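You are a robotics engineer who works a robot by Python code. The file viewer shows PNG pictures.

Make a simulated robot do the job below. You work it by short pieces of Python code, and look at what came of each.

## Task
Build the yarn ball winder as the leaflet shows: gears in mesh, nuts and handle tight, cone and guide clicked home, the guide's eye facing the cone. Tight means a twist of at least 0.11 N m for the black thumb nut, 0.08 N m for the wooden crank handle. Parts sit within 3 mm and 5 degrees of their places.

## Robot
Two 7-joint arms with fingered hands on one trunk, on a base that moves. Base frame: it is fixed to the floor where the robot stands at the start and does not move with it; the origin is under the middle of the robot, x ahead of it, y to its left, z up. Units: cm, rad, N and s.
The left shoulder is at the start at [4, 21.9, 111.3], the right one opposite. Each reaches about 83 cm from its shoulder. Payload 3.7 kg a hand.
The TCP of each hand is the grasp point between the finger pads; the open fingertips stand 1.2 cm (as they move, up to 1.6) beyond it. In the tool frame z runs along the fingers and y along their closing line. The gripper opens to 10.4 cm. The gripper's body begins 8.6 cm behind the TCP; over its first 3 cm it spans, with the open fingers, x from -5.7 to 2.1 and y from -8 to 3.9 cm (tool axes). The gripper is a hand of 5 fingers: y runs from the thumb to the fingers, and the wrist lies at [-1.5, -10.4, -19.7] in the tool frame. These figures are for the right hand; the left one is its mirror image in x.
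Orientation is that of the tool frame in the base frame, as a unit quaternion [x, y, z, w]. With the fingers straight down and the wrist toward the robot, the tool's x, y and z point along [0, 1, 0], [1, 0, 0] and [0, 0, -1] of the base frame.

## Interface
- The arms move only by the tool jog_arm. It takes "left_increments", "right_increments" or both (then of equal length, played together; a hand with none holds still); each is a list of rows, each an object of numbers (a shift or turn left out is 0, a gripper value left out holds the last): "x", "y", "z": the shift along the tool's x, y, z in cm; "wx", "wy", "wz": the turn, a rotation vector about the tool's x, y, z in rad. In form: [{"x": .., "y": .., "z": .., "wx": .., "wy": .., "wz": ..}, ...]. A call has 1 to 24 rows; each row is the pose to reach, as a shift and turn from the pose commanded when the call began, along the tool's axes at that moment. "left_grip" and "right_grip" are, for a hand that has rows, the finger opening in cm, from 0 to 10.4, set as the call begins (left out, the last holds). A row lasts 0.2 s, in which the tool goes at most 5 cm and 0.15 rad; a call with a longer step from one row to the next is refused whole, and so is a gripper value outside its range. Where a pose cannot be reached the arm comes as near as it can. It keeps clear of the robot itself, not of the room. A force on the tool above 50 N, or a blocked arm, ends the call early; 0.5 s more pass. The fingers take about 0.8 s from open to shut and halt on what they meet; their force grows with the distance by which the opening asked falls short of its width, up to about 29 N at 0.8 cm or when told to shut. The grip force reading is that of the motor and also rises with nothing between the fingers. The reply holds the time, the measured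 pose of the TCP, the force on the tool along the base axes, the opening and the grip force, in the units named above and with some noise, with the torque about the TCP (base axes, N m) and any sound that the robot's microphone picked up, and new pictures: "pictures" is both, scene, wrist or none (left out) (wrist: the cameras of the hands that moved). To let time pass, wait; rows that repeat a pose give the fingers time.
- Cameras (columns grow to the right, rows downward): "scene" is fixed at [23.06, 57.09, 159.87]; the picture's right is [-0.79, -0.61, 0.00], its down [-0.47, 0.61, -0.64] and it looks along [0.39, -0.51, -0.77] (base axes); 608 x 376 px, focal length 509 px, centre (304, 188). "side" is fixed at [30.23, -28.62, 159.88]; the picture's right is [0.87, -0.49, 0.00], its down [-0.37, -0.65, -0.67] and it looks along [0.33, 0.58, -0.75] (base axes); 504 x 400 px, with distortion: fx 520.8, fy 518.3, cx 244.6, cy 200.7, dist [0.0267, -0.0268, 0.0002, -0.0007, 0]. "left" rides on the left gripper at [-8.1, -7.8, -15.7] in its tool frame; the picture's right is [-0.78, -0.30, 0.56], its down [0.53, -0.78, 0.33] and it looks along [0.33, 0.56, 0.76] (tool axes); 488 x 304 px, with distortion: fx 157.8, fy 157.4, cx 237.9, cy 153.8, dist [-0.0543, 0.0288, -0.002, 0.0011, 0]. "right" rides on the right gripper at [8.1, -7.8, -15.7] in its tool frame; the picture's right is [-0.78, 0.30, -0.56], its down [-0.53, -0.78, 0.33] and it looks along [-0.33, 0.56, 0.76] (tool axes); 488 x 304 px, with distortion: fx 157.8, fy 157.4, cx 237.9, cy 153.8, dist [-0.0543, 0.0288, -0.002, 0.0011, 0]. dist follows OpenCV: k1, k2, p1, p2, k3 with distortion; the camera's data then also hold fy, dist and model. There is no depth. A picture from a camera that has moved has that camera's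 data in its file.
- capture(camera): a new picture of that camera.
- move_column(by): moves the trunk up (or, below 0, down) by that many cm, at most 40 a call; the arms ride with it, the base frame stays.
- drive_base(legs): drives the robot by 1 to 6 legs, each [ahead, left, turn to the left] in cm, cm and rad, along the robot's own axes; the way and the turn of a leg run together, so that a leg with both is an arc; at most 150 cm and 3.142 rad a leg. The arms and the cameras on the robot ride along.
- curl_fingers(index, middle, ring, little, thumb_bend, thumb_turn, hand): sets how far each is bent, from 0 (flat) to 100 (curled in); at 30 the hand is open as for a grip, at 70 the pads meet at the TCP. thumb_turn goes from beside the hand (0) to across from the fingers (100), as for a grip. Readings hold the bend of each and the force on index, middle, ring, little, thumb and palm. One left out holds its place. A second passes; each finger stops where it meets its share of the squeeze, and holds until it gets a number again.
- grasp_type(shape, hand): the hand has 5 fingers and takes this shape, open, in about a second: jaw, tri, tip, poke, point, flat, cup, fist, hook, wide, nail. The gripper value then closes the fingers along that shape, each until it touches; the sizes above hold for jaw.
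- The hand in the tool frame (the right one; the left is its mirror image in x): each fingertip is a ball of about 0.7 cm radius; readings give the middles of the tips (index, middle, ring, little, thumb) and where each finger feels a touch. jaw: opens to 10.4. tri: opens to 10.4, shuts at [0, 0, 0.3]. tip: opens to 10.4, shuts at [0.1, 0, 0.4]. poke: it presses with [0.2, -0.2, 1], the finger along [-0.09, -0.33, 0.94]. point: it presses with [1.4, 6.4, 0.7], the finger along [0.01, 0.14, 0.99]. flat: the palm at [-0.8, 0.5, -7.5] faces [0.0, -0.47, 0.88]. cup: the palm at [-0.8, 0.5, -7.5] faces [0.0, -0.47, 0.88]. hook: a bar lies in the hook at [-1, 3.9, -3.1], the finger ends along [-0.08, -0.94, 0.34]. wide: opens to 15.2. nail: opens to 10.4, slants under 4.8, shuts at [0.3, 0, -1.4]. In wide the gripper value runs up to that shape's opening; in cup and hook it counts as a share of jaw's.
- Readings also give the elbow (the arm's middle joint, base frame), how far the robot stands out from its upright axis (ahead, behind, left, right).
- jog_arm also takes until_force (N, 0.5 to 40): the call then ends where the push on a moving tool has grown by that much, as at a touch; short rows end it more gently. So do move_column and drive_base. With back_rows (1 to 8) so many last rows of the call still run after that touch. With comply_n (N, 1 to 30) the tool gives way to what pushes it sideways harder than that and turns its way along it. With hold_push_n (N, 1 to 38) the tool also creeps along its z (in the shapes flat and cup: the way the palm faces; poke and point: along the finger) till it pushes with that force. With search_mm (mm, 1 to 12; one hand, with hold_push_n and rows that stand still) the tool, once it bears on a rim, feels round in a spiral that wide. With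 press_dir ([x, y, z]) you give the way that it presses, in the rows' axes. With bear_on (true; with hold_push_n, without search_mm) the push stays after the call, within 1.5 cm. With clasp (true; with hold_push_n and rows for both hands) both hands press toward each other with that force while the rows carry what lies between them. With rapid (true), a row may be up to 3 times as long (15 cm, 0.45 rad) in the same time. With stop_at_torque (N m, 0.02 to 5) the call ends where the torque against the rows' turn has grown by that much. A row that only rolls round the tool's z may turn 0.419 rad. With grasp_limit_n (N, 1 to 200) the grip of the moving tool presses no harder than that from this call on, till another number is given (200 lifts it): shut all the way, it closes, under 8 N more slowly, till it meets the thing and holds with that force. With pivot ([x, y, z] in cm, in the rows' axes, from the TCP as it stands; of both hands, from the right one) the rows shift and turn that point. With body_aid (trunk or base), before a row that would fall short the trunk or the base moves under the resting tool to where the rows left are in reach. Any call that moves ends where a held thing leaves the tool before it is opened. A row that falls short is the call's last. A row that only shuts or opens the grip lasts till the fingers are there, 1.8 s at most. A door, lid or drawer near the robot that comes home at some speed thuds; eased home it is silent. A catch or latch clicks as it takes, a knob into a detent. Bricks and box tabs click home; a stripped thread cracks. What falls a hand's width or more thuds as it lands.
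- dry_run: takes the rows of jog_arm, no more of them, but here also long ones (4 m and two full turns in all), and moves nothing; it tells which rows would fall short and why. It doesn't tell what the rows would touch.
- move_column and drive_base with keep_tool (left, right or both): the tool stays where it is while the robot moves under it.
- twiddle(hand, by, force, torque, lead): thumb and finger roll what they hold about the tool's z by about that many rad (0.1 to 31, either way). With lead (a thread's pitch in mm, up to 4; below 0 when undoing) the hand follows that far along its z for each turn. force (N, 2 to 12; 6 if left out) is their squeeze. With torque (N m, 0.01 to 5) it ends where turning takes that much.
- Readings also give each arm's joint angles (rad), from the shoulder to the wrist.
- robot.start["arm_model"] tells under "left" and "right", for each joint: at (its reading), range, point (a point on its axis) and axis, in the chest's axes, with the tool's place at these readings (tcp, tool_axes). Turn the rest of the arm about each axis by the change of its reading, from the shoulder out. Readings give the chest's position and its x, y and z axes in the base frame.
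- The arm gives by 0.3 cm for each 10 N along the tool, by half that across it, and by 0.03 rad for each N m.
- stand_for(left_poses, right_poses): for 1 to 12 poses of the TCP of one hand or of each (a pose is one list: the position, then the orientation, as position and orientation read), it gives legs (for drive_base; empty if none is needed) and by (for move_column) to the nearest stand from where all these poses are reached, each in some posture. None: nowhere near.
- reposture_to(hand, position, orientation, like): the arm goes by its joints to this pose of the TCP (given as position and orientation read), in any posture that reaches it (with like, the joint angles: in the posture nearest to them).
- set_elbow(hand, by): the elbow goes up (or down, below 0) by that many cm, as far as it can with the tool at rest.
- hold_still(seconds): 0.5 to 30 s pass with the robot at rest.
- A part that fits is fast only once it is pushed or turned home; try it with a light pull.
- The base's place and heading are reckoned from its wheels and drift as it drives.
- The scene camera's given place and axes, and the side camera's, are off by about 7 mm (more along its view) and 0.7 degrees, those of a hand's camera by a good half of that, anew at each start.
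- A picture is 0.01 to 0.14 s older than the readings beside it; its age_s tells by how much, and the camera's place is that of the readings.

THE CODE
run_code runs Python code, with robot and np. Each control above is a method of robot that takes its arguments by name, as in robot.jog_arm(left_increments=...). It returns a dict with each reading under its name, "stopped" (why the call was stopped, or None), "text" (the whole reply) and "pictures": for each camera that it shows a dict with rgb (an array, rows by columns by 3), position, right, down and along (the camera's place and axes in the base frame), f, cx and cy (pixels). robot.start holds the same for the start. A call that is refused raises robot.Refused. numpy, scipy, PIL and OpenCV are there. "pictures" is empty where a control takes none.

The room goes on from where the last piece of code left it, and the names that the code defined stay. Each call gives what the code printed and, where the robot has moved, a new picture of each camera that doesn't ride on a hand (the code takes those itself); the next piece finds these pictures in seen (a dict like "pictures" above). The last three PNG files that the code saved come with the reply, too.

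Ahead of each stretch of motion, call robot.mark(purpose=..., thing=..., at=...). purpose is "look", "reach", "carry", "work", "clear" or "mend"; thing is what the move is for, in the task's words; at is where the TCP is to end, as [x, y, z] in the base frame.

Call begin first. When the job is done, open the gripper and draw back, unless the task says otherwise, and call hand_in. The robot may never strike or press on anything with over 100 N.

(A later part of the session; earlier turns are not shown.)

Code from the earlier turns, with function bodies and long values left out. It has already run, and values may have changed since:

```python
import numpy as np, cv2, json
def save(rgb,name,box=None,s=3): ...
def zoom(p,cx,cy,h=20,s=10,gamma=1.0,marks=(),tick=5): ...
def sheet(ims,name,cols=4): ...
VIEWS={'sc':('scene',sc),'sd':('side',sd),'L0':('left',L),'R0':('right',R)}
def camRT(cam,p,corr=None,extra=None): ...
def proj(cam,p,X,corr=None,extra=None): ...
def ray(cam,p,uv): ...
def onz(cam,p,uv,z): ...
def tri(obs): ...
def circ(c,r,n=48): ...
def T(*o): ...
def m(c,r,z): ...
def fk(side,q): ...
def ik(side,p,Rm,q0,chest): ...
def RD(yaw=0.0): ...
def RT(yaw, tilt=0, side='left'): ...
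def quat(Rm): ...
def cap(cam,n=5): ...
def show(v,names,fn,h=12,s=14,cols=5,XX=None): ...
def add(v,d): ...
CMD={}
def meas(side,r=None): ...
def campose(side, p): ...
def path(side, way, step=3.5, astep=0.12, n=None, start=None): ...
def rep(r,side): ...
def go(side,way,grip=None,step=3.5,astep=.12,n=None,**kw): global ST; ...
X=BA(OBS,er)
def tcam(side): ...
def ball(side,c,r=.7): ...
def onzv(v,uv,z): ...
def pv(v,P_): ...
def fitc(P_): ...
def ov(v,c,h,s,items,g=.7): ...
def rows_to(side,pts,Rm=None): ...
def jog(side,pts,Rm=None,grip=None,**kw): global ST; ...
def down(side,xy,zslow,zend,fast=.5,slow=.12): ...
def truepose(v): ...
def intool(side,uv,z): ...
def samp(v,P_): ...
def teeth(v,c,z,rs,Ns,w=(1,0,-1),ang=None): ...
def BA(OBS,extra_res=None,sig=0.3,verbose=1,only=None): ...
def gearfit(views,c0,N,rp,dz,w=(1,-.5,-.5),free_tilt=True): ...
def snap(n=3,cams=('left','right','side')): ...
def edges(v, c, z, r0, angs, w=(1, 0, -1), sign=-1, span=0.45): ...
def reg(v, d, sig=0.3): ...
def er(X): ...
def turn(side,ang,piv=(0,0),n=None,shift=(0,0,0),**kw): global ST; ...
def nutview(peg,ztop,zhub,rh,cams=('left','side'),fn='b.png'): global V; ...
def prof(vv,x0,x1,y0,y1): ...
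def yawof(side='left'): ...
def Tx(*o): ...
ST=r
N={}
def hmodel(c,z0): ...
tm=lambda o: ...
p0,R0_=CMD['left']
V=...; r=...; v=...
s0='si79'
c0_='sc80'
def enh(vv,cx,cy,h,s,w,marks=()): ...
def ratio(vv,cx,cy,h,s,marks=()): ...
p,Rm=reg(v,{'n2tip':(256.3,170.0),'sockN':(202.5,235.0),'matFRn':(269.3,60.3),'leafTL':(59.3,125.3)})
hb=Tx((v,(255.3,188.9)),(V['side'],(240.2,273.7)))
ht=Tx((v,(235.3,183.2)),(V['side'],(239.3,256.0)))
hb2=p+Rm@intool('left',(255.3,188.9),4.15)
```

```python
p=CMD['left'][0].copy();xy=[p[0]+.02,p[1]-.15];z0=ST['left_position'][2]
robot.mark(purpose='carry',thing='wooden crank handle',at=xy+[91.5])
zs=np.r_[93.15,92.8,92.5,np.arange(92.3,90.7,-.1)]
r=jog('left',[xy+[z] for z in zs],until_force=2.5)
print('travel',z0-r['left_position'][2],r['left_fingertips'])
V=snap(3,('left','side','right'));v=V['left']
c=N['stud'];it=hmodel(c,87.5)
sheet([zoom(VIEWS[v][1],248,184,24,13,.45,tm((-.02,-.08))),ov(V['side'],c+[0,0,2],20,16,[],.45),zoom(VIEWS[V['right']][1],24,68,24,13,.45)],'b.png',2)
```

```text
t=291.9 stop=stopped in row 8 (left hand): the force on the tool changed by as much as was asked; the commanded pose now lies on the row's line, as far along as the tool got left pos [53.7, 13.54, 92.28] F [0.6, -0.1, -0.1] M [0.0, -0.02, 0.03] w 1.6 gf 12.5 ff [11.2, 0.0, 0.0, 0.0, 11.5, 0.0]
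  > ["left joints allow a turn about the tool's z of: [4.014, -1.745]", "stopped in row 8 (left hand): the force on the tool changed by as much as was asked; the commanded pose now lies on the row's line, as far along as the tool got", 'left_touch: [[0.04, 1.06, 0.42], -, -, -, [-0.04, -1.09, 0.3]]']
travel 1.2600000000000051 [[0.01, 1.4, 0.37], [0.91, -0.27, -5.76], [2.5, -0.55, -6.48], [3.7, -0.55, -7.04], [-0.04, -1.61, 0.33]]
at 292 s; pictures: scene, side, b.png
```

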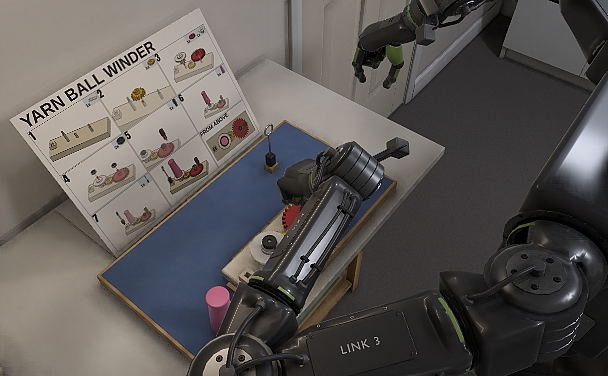

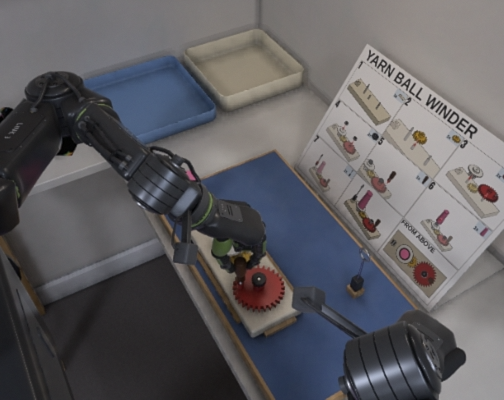

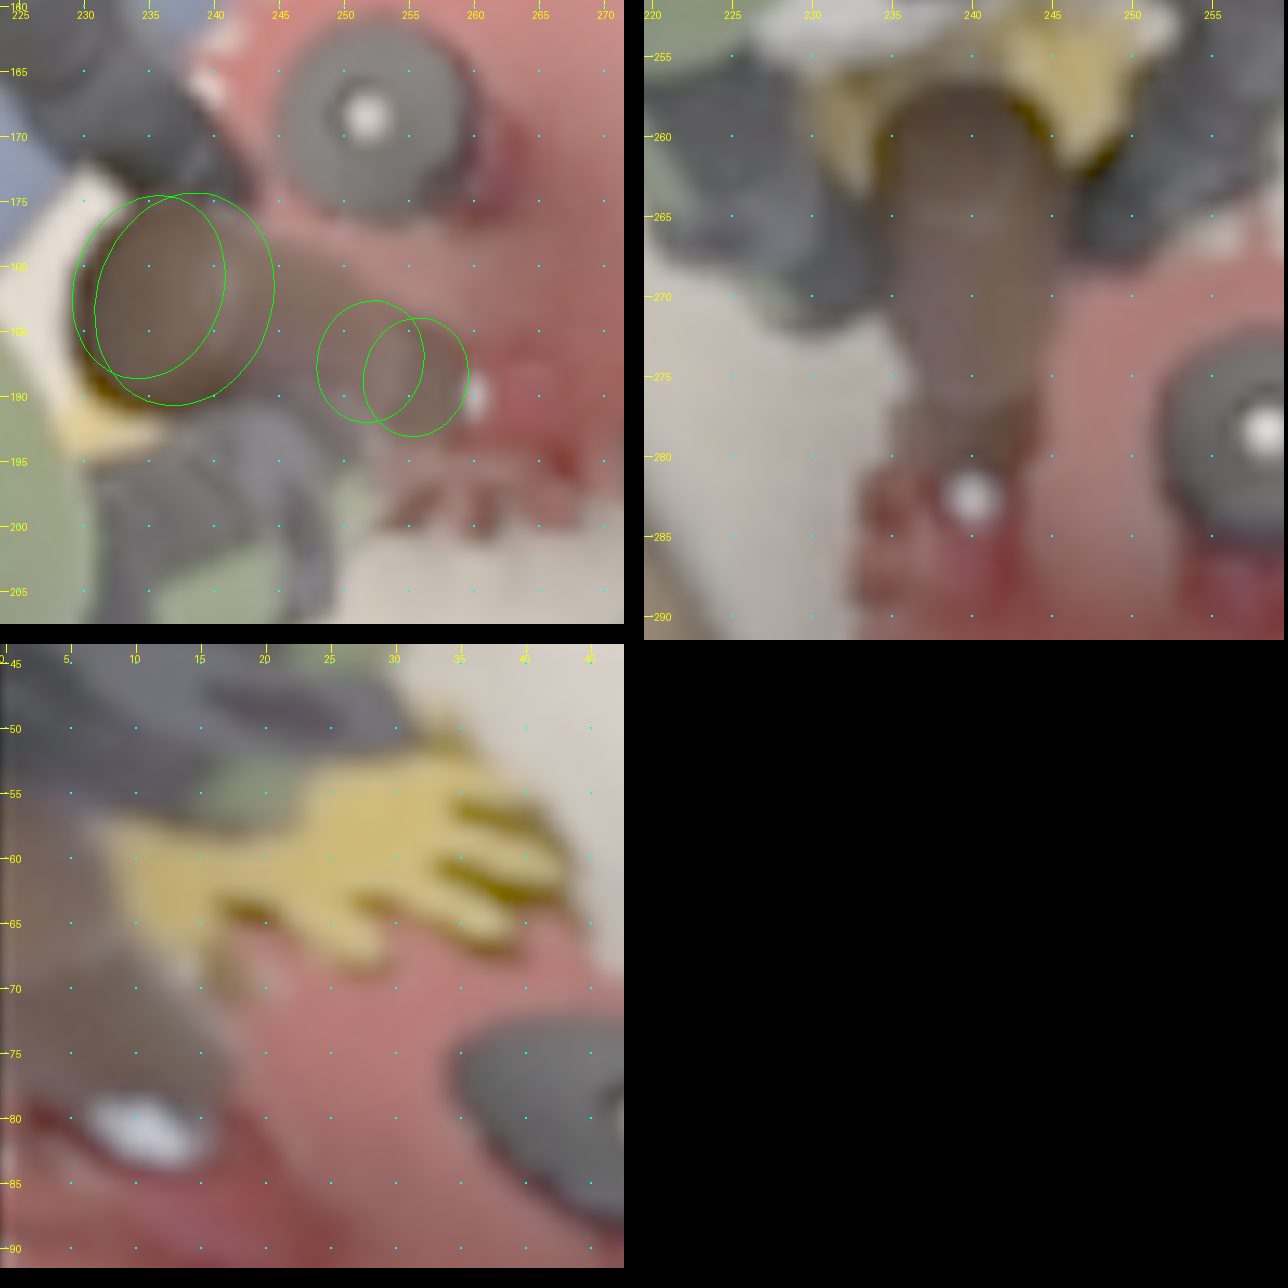

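```python
p=CMD['left'][0].copy();z0=p[2]
r=jog('left',[p-[0,0,.09*i] for i in range(1,13)],until_force=3)
print('travel',z0-r['left_position'][2],r['left_fingertips'])
V=snap(3,('left','side','right'));v=V['left']
sheet([zoom(VIEWS[v][1],248,184,24,13,.45,tm((-.02,-.08))),ov(V['side'],c+[0,0,2],20,16,[],.45),zoom(VIEWS[V['right']][1],24,68,24,13,.45)],'b.png',2)
```

```text
t=294.2 stop=stopped in row 9 (left hand): the force on the tool changed by as much as was asked; the commanded pose now lies on the row's line, as far along as the tool got left pos [53.83, 13.6, 91.67] F [0.8, -1.0, 1.0] M [0.02, -0.01, -0.03] w 1.6 gf 11.9 ff [11.7, 0.0, 0.0, 0.0, 11.3, 0.0]
  > ["left joints allow a turn about the tool's z of: [4.014, -1.745]", "stopped in row 9 (left hand): the force on the tool changed by as much as was asked; the commanded pose now lies on the row's line, as far along as the tool got", 'left_touch: [[-0.01, 0.98, 0.42], -, -, -, [-0.04, -1.03, 0.31]]']
travel 0.6099999999999994 [[0.01, 1.4, 0.37], [0.91, -0.27, -5.76], [2.5, -0.55, -6.48], [3.7, -0.55, -7.04], [-0.04, -1.61, 0.33]]
at 294 s; pictures: scene, side, b.png
```

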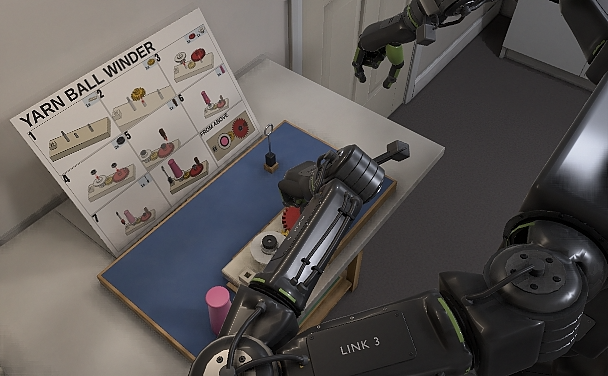

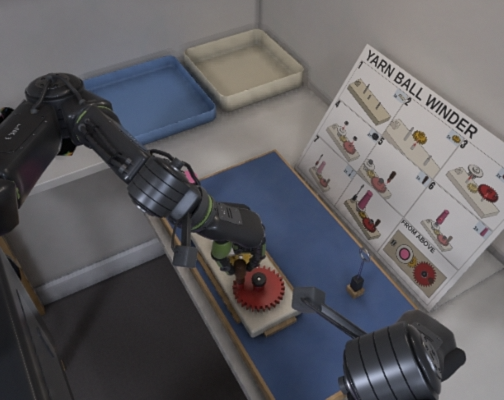

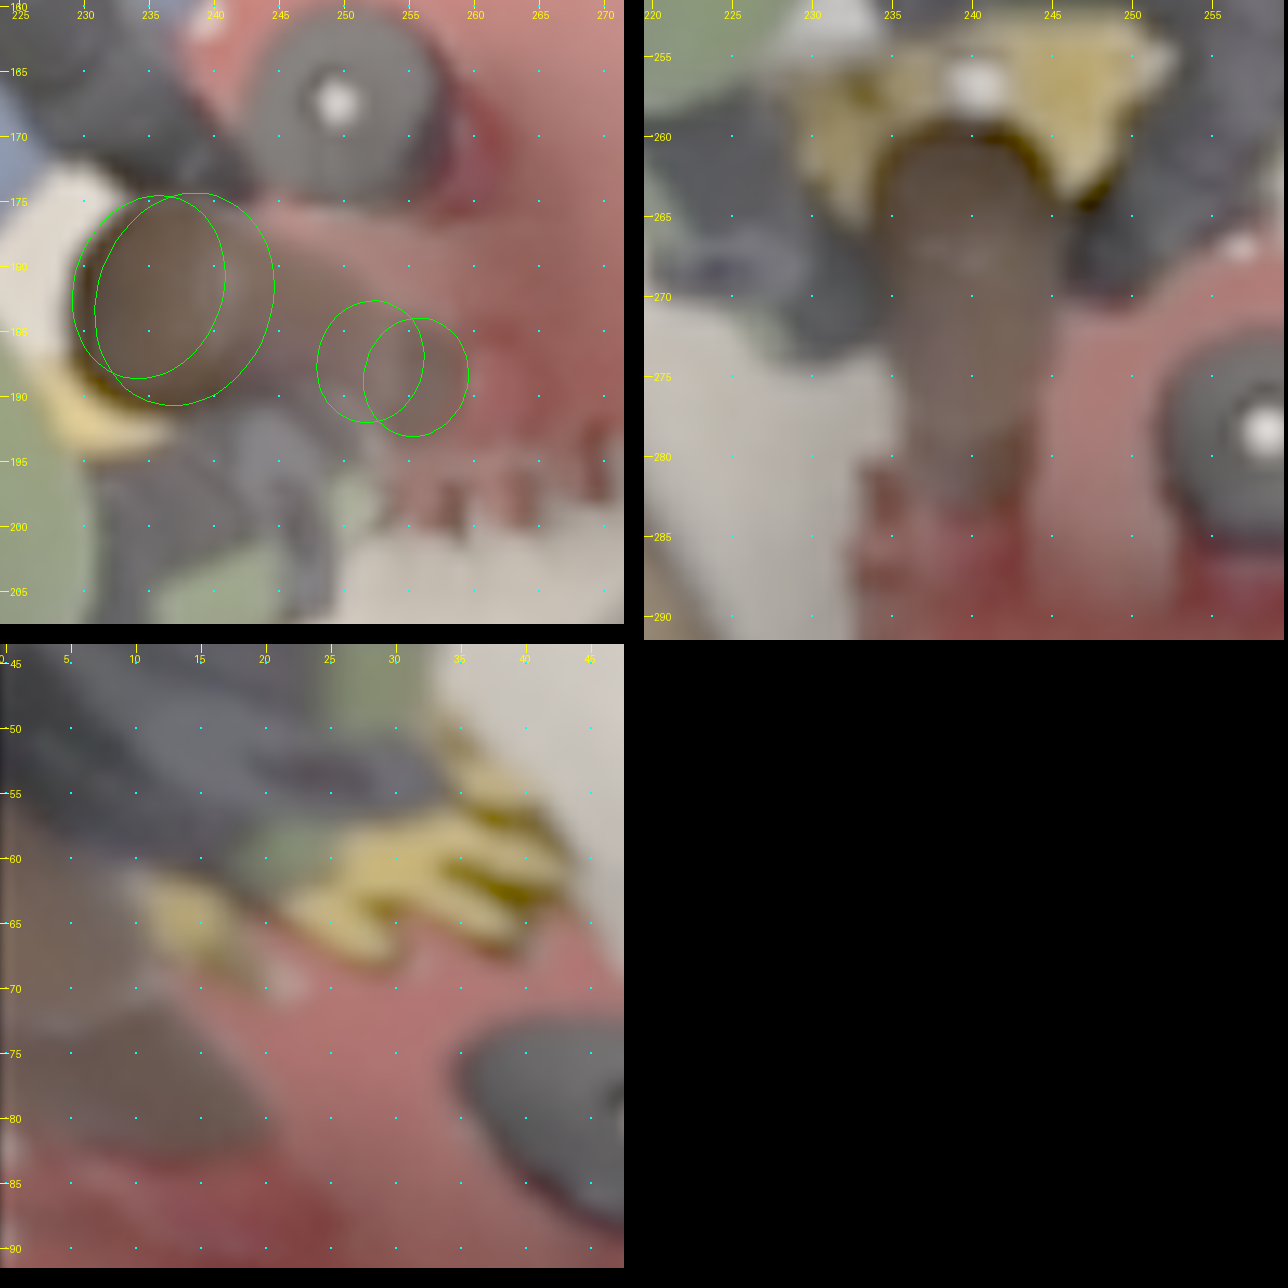

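```python
robot.mark(purpose='work',thing='wooden crank handle',at=[53.8,13.6,91.2])
r=turn('left',0.7,piv=(.03,-.12),hold_push_n=3)
V1=snap(3,('left','side'))
r=robot.twiddle(hand='left',by=9,force=7,torque=0.05,lead=1.2);ST=r;CMD['left']=meas('left');rep(r,'left')
print(r['left_fingertips'],r['chest position'])
V=snap(3,('left','side'))
sheet([zoom(VIEWS[k['left']][1],248,184,24,13,.45,tm((-.02,-.08))) for k in(V1,V)]+[ov(k['side'],c+[0,0,2],20,16,[],.45) for k in(V1,V)],'b.png',2)
```

```text
t=295.6 stop=None left pos [53.6, 13.54, 91.64] F [0.3, -0.4, 2.7] M [0.0, -0.02, 0.05] w 1.59 gf 12.1 ff [11.6, 0.0, 0.1, 0.1, 11.7, 0.1]
  > ["left joints allow a turn about the tool's z of: [3.316, -2.443]", 'left_touch: [[-0.05, 0.91, 0.35], -, -, -, [0.04, -1.06, 0.39]]']
t=312.2 stop=None left pos [53.72, 13.48, 91.45] F [0.1, -0.8, -0.1] M [0.02, 0.03, 0.01] w 2.33 gf 0.0 ff [0.0, 0.0, 0.0, 0.0, 0.1, 0.0]
  > ['fingers rolled: 9.128', 'strokes: 8']
[[-0.64, 1.7, 0.36], [0.9, -0.29, -5.12], [2.52, -0.62, -5.96], [3.59, -0.7, -6.49], [0.61, -1.84, 0.31]] [14.94, -0.04, 112.23]
at 312 s; pictures: scene, side, b.png
```

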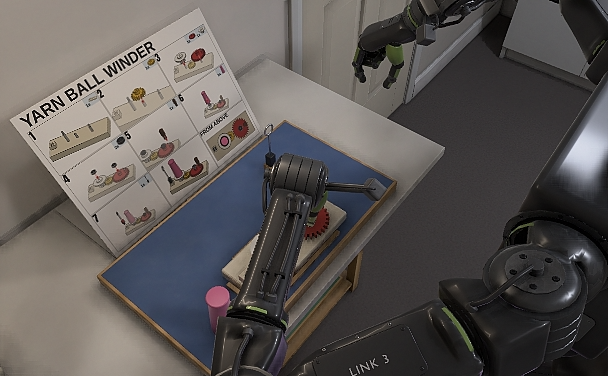

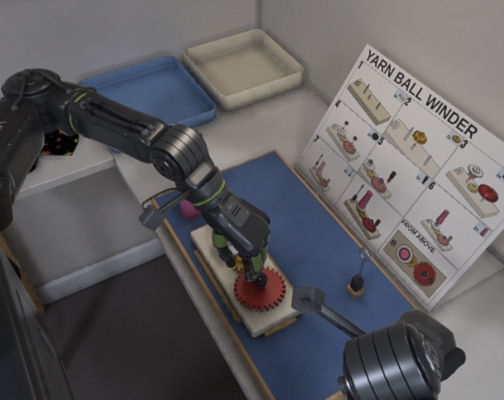

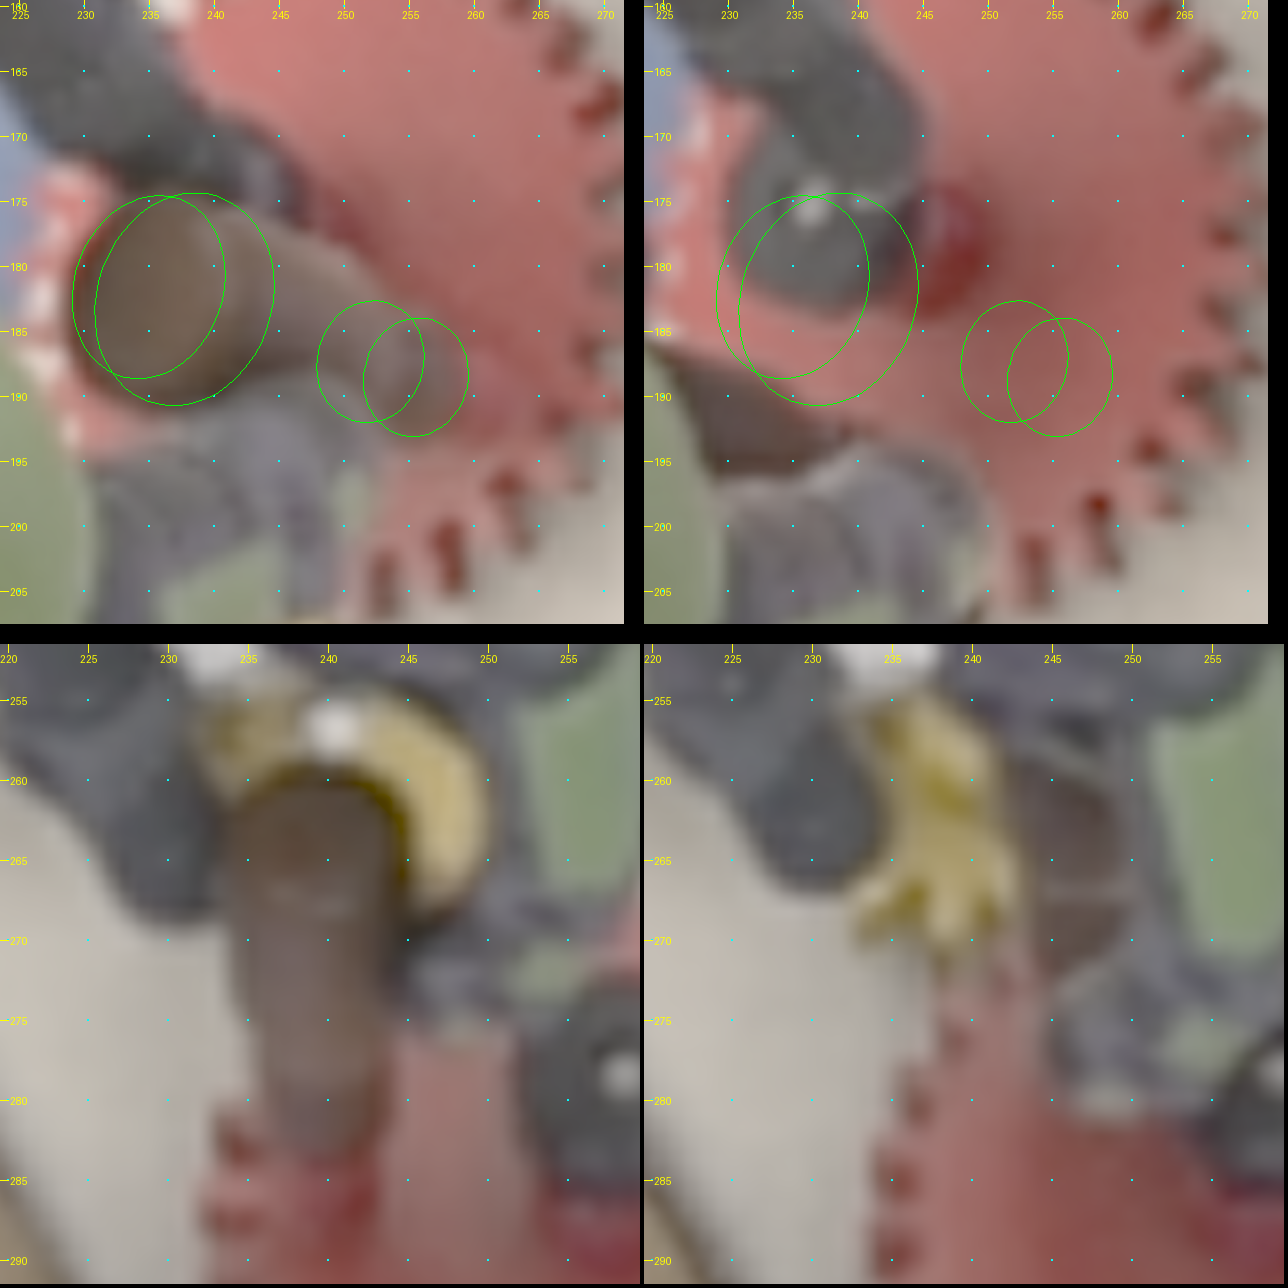

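```python
V=snap(4,('left','side','right','scene'));v=V['left'];print(V,yawof(),ST['left_position'])
save(VIEWS[v][1]['rgb'],'a.png',(170,120,330,280),6)
sheet([zoom(VIEWS[V['side']][1],250,272,32,10,.5),zoom(VIEWS[V['right']][1],40,60,40,8,.5),zoom(VIEWS[V['scene']][1],305,214,32,10,.5)],'b.png',2)
```

```text
{'left': 'le98', 'side': 'si99', 'right': 'ri100', 'scene': 'sc101'} -1.008 [53.72, 13.48, 91.45]
at 312 s; pictures: a.png, b.png
```

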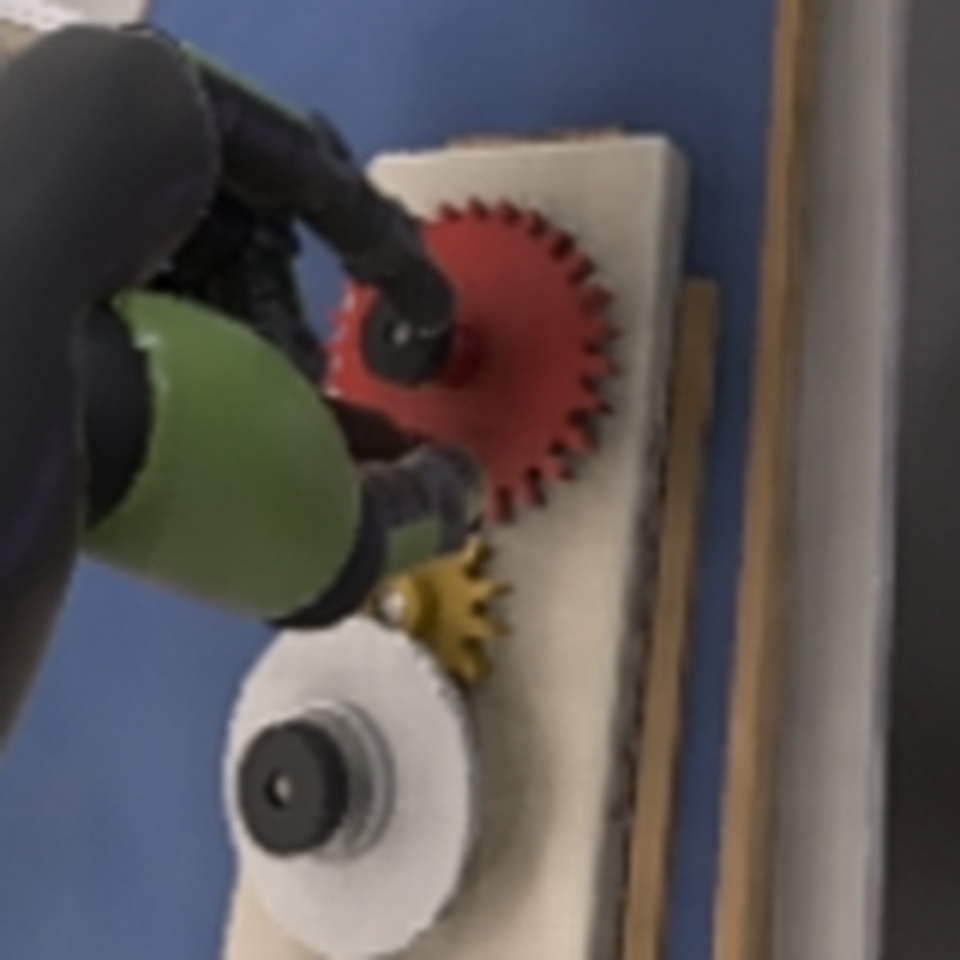

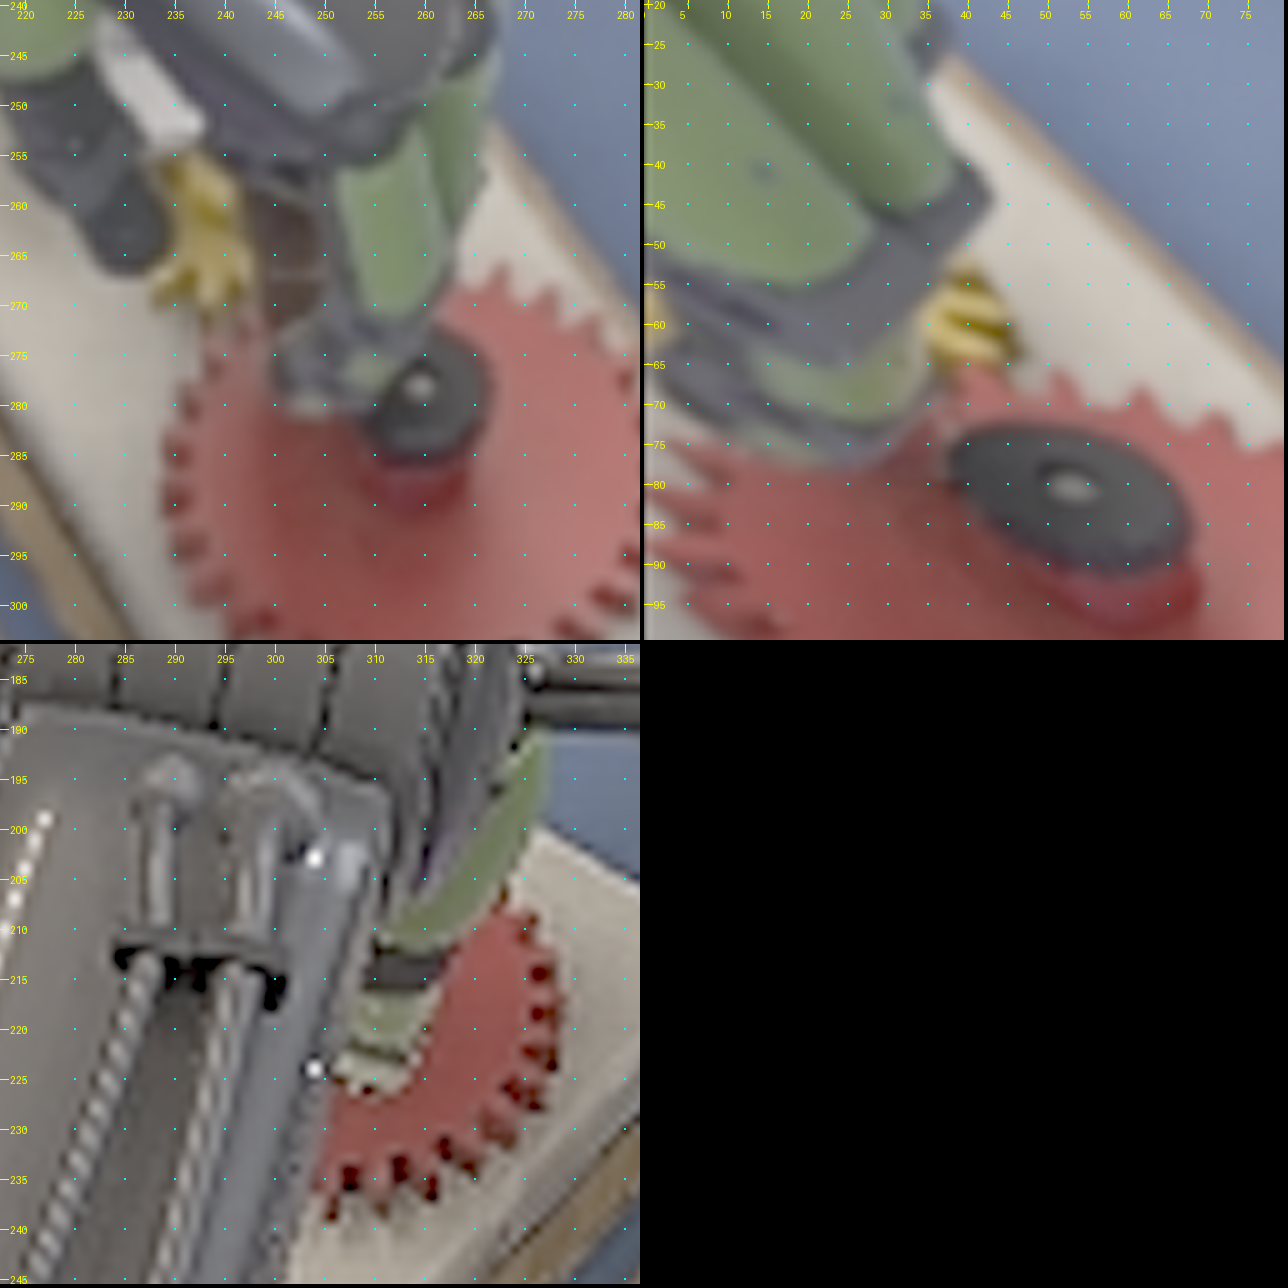

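```python
hb=onzv(V['side'],(246.6,270.0),87.4);print(hb)
p=CMD['left'][0].copy();h=[56.1,14.95,94.4]
robot.mark(purpose='mend',thing='wooden crank handle',at=h)
r=go('left',[(p+[0,0,2.9],RT(-.85)),(h,RT(0))],grip=3.2,step=1.6,astep=.13)
print(r['chest position'])
V=snap(4,('left','side','right','scene'));v=V['left'];print(V)
save(VIEWS[v][1]['rgb'],'a.png',None,3)
c=np.array([56.35,14.95,87.4])
sheet([zoom(VIEWS[v][1],258,184,28,11,.45),ov(V['side'],c+[0,0,2],20,16,hmodel(c,87.4),.45),ov(V['right'],c+[0,0,2],40,8,hmodel(c,87.4),.45)],'b.png',2)
```

```text
[55.94282041 14.80617175 87.4       ]
t=314.9 stop=None left pos [56.16, 14.97, 94.2] F [-0.3, -0.1, -0.5] M [-0.01, 0.0, -0.02] w 3.23 gf 0.1 ff [0.1, 0.0, 0.0, 0.1, 0.1, 0.0]
  > ["left joints allow a turn about the tool's z of: [4.189, -1.571]"]
[14.83, -0.18, 112.34]
{'left': 'le102', 'side': 'si103', 'right': 'ri104', 'scene': 'sc105'}
at 315 s; pictures: scene, side, a.png, b.png
```

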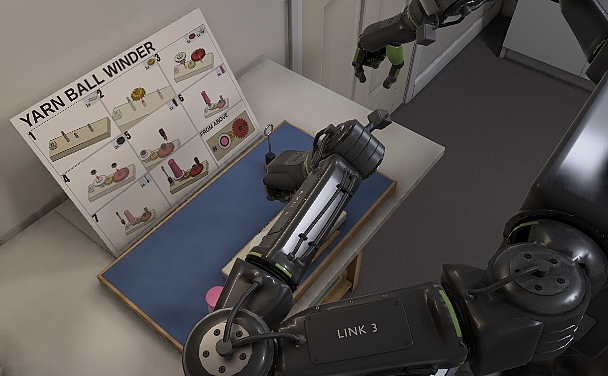

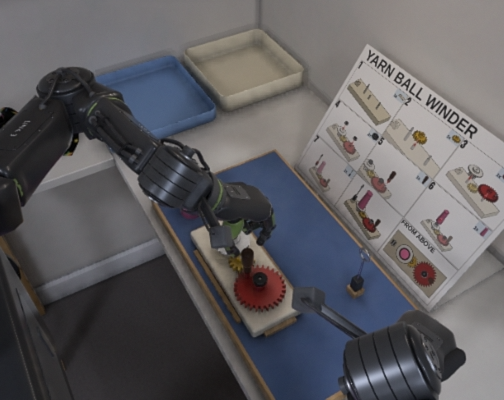

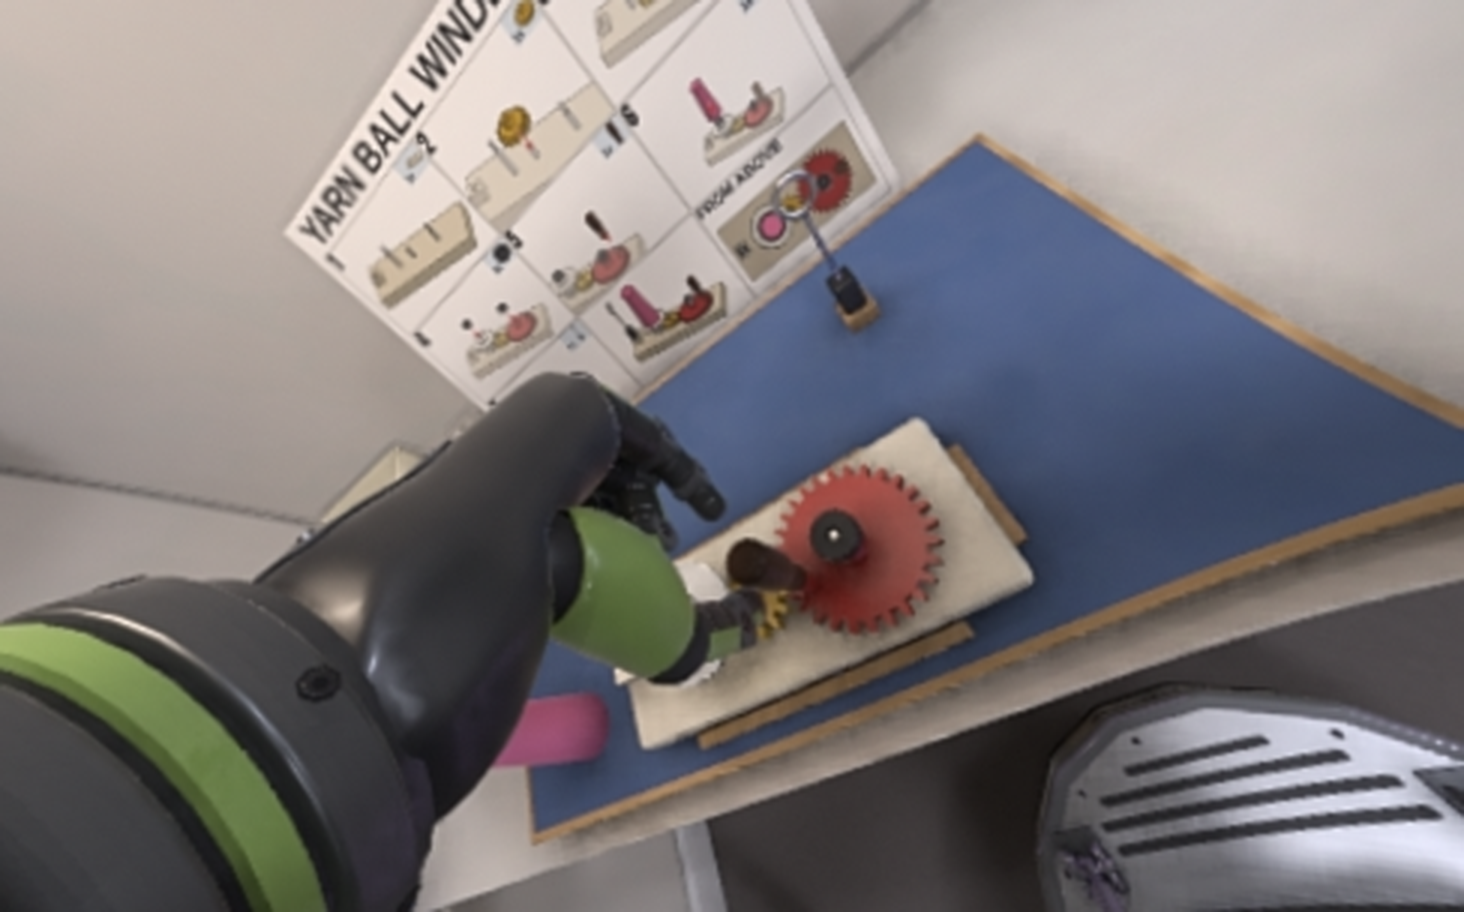

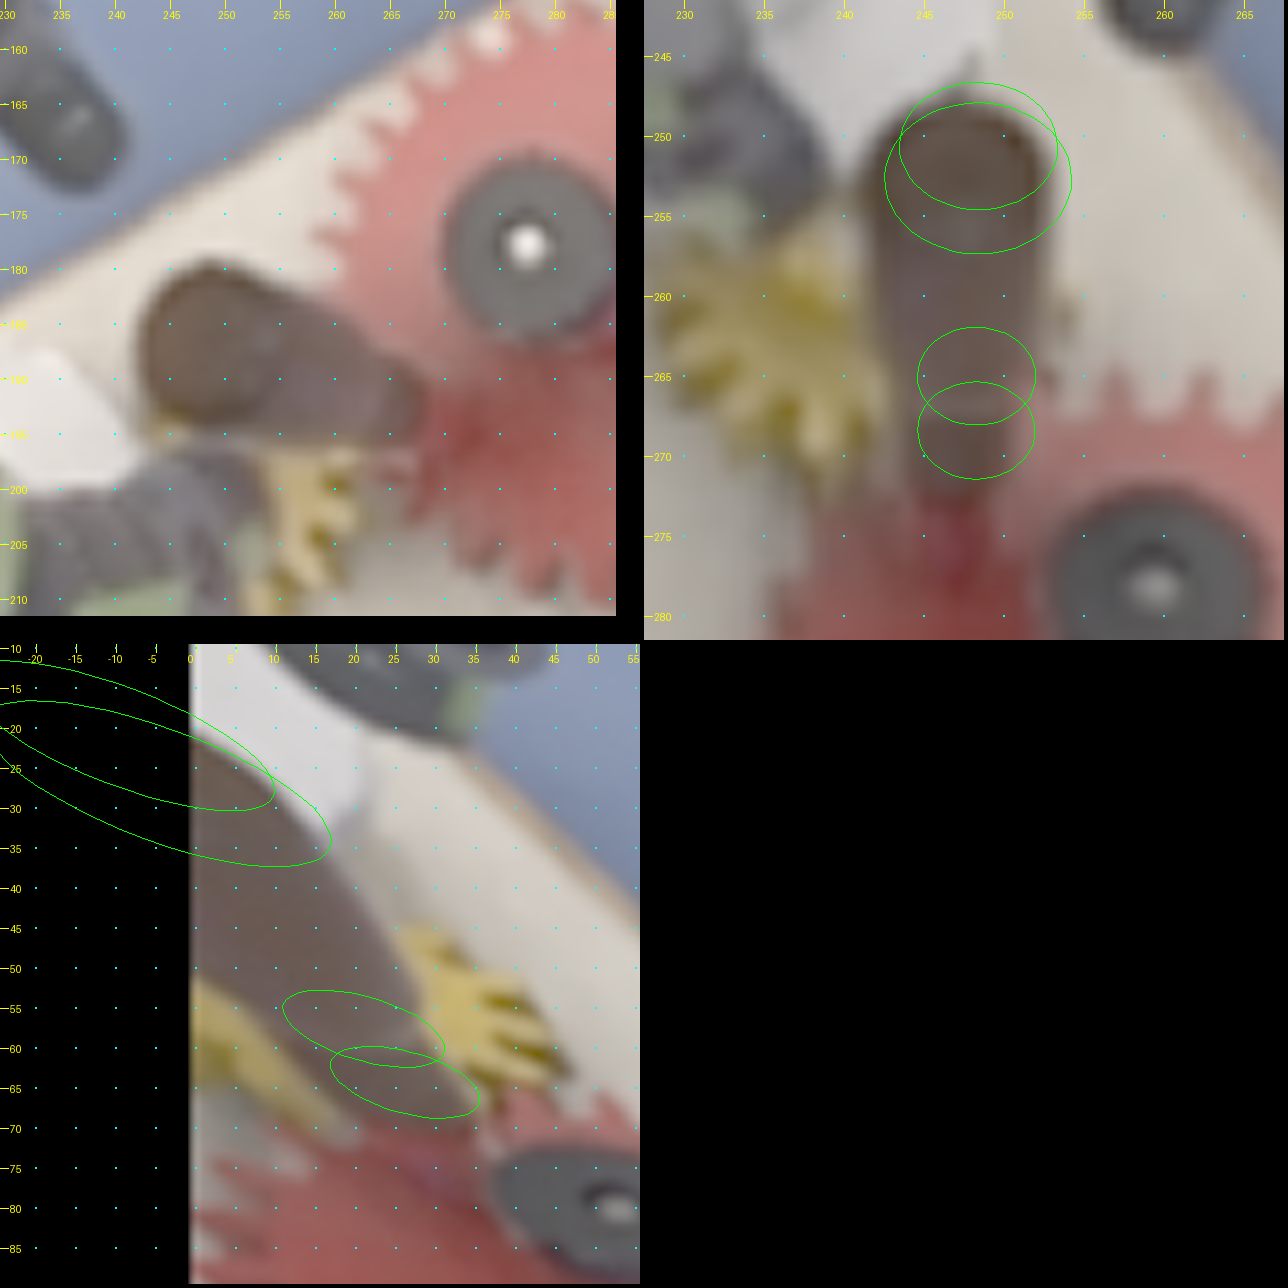

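```python
o1=intool('left',(264.8,192.0),7.05);o2=intool('left',(247.8,186.5),2.05);print(o1,o2)
o=(o1+o2)/2
p0,R0_=CMD['left'];t=p0+R0_@np.array([o[0]+.02,o[1]+.08,3.0]);print(t)
robot.mark(purpose='reach',thing='wooden crank handle',at=t.round(2).tolist())
aa=(.1,.3,.55,.8,1)
r=jog('left',[p0+(t-p0)*np.array([min(1,2*a),min(1,2*a),a]) for a in aa],Rm=[RT(.21*a) for a in aa])
V=snap(3,('left',));v=V['left'];ft=ST['left_fingertips']
zoom(VIEWS[v][1],248,184,28,13,.45,[ball('left',ft[0]),ball('left',ft[4])]+tm((-.02,-.08))).save('a.png')
```

```text
[-0.03909954 -0.17277686  7.05      ] [ 0.02609706 -0.13469784  2.05      ]
[56.02626265 14.96349876 91.4       ]
t=316.3 stop=None left pos [56.03, 15.02, 91.48] F [0.4, -0.5, -1.4] M [-0.02, -0.01, 0.0] w 3.23 gf 0.1 ff [0.0, 0.1, 0.0, 0.0, 0.0, 0.0]
  > ["left joints allow a turn about the tool's z of: [4.363, -1.396]"]
at 316 s; pictures: scene, side, a.png
```

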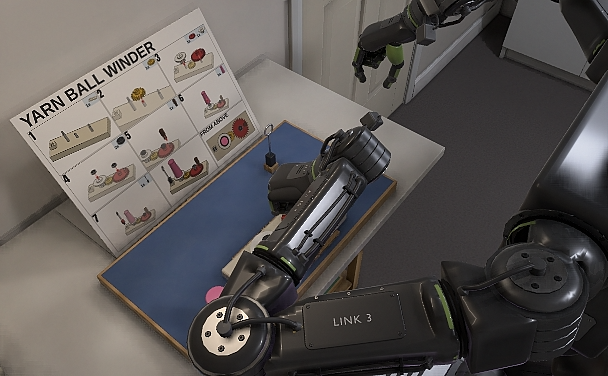

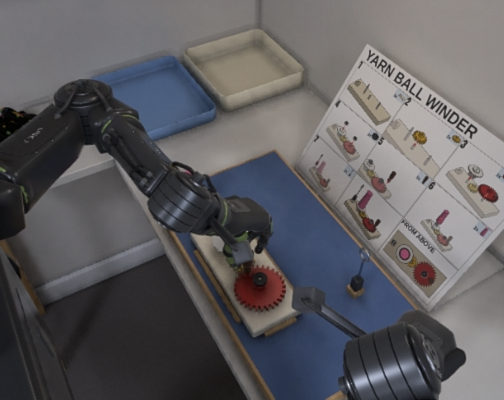

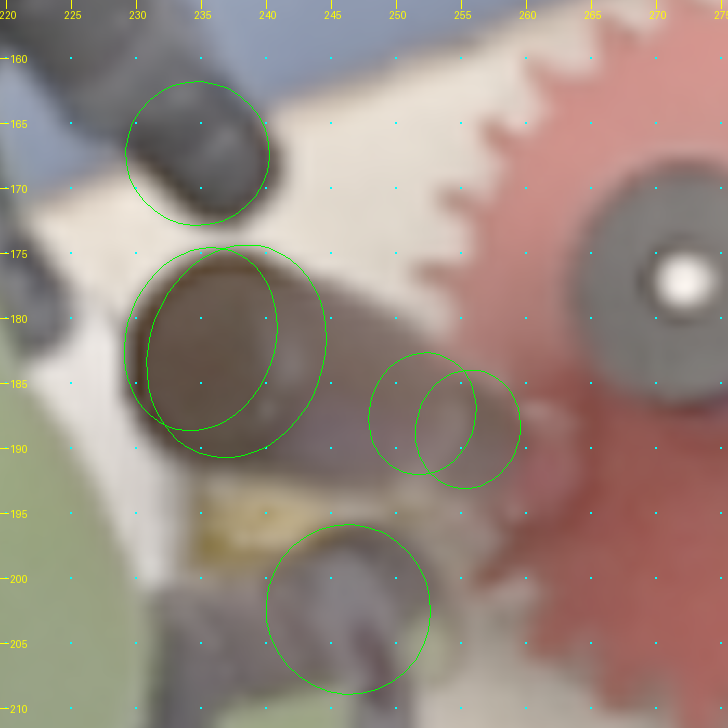

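```python
robot.mark(purpose='work',thing='wooden crank handle',at=[56.03,15.0,91.2])
r=robot.twiddle(hand='left',by=5,force=7,torque=0.05,lead=1.2);ST=r;CMD['left']=meas('left');rep(r,'left')
print(r['left_fingertips'],r['chest position'])
def hview():
    global V
    V=snap(3,('left','right'));ft=ST['left_fingertips']
    sheet([zoom(VIEWS[V['left']][1],248,184,28,11,.45,tm((-.02,-.08))),zoom(VIEWS[V['right']][1],32,64,28,11,.45)],'a.png',2)
hview()
```

```text
t=337.5 stop=None left pos [56.08, 14.97, 91.32] F [0.6, -0.6, 0.4] M [-0.01, 0.02, 0.02] w 2.4 gf 0.1 ff [0.0, 0.1, 0.0, 0.0, 0.0, 0.0]
  > ['fingers rolled: 4.974', 'strokes: 9']
[[-0.04, 1.79, 0.43], [0.74, -0.29, -5.24], [2.38, -0.6, -5.9], [3.75, -0.74, -6.52], [-0.03, -2.21, 0.25]] [14.83, -0.18, 112.34]
at 337 s; pictures: scene, side, a.png
```

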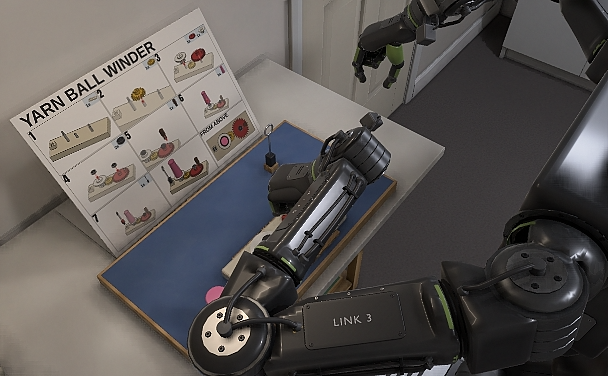

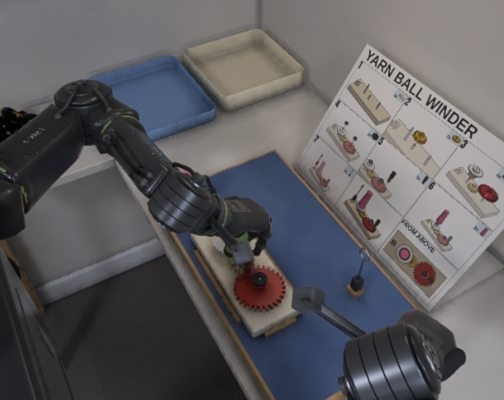

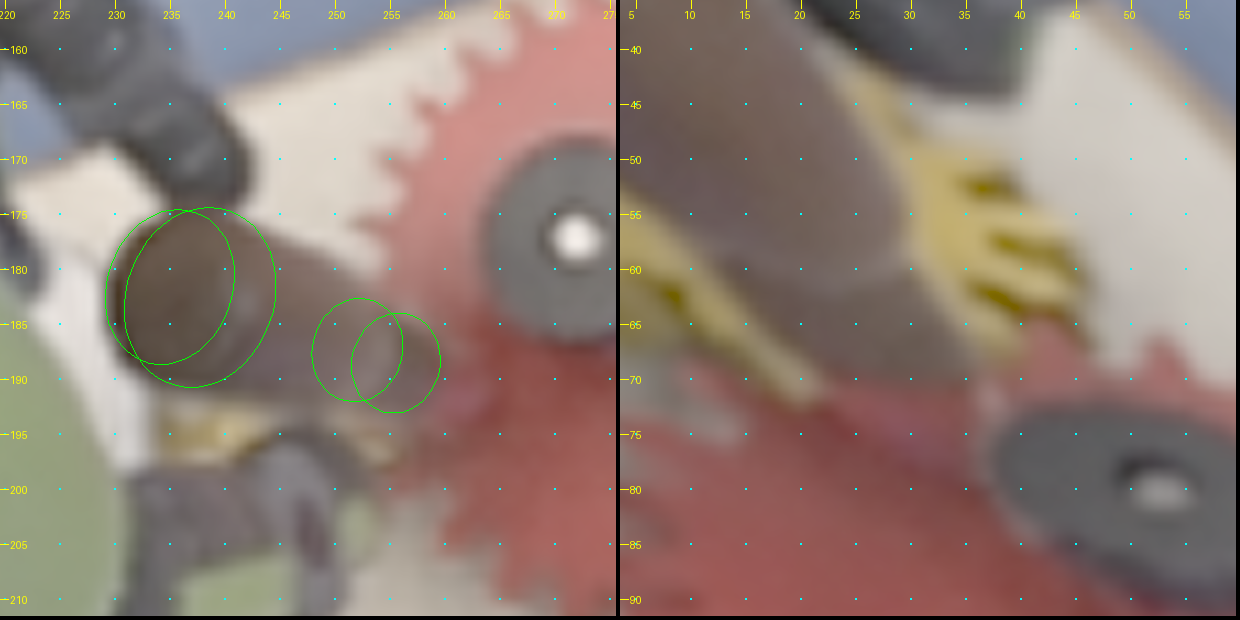

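```python
r=robot.twiddle(hand='left',by=13,force=7,torque=0.05,lead=1.2);ST=r;CMD['left']=meas('left');rep(r,'left')
print(r['left_fingertips'],r['chest position'])
hview()
```

```text
t=381.3 stop=None left pos [56.07, 15.06, 91.18] F [-0.2, -0.5, 0.0] M [-0.03, 0.0, 0.01] w 2.73 gf 0.0 ff [0.0, 0.0, 0.0, 0.0, 0.0, 0.0]
  > ['fingers rolled: 12.985', 'strokes: 21']
[[-0.16, 1.89, 0.39], [0.79, -0.46, -4.98], [2.52, -0.59, -5.91], [3.7, -0.78, -6.45], [-0.07, -2.07, 0.24]] [14.83, -0.18, 112.34]
at 381 s; pictures: scene, side, a.png
```

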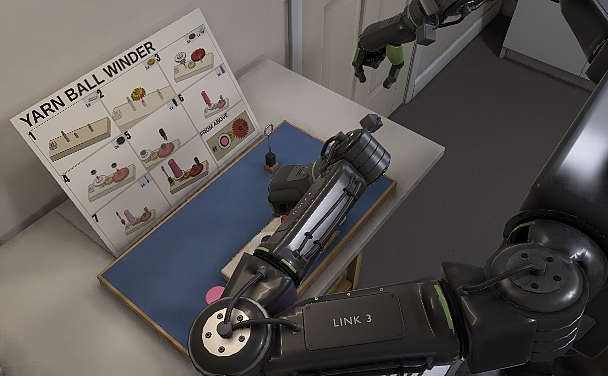

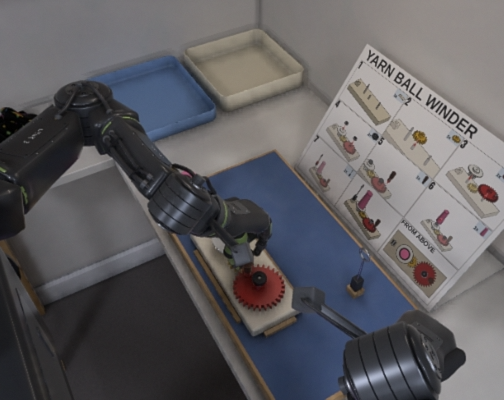

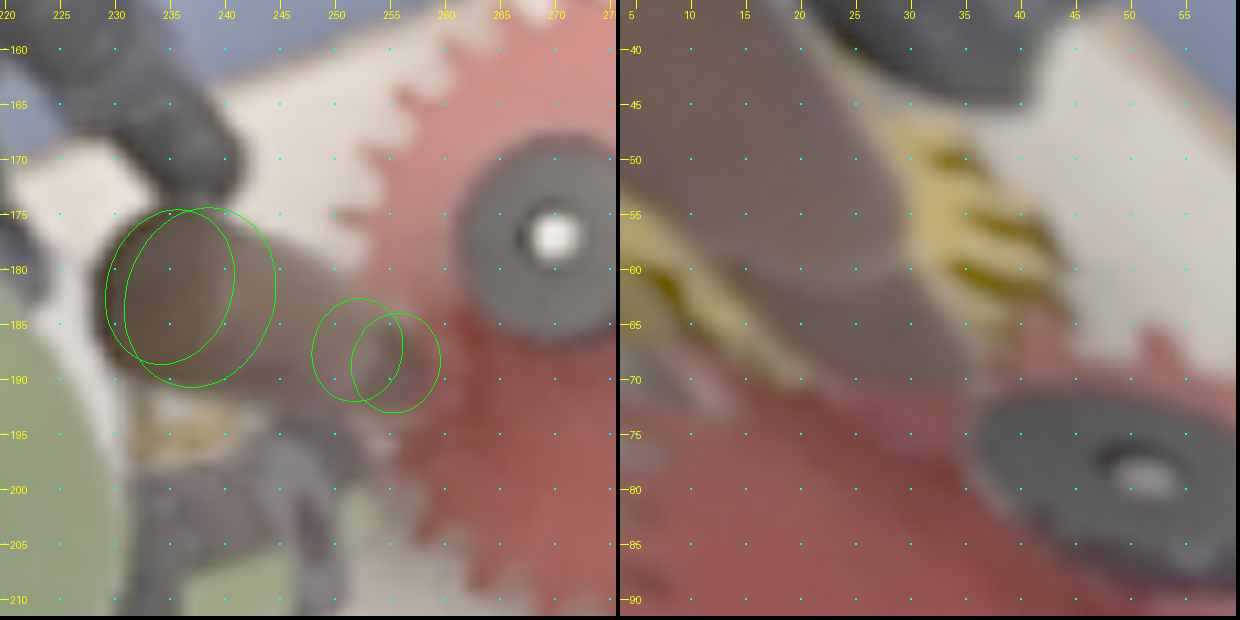

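```python
p0,R0_=CMD['left'];p=p0+R0_@np.array([.14,0,-.05]);y0=yawof()
r=jog('left',[p]*4,Rm=[RT(y0+.4*a) for a in(.2,.5,.8,1)],grip=2.8)
r=jog('left',[p]*6,grip=0,grasp_limit_n=15)
print(r['left_fingertips'],r['chest position'])
y0=yawof()
r=turn('left',1.2,piv=(0,-.1),n=18,stop_at_torque=0.12)
print('turned',y0-yawof(),r['left_fingertips'],r['chest position'])
hview()
```

```text
t=382.6 stop=None left pos [56.05, 15.18, 91.04] F [-0.2, 0.1, -0.3] M [-0.01, -0.02, -0.04] w 3.01 gf 0.0 ff [0.1, 0.0, 0.0, 0.0, 0.1, 0.0]
  > ["left joints allow a turn about the tool's z of: [4.887, -0.873]"]
t=384.7 stop=None left pos [55.99, 14.96, 91.09] F [-0.3, -0.4, -0.9] M [-0.01, 0.01, 0.02] w 1.8 gf 15.1 ff [13.0, 0.0, 0.0, 0.1, 12.5, 0.0]
  > ["left joints allow a turn about the tool's z of: [4.887, -0.873]", 'left_touch: [[-0.02, 1.0, 0.24], -, -, -, [0.08, -1.03, 0.25]]']
[[-0.03, 1.51, 0.29], [0.89, -0.34, -5.89], [2.47, -0.61, -6.43], [3.55, -0.74, -6.94], [-0.07, -1.49, 0.14]] [14.95, -0.1, 112.16]
t=389.7 stop=None left pos [55.86, 14.91, 91.07] F [-3.2, -6.3, 1.3] M [-0.09, -0.02, -0.06] w 0.36 gf 0.0 ff [8.7, 0.0, 0.0, 0.0, 0.1, 0.0]
  > ["left joints allow a turn about the tool's z of: [3.665, -2.094]", 'left_touch: [[-0.12, 0.5, 0.72], -, -, -, -]']
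turned 1.202 [[-0.52, 0.59, 0.28], [0.85, -0.46, -5.5], [2.5, -0.6, -6.33], [3.63, -0.7, -6.82], [-0.23, -0.52, 0.17]] [14.76, 0.06, 111.97]
at 390 s; pictures: scene, side, a.png
```

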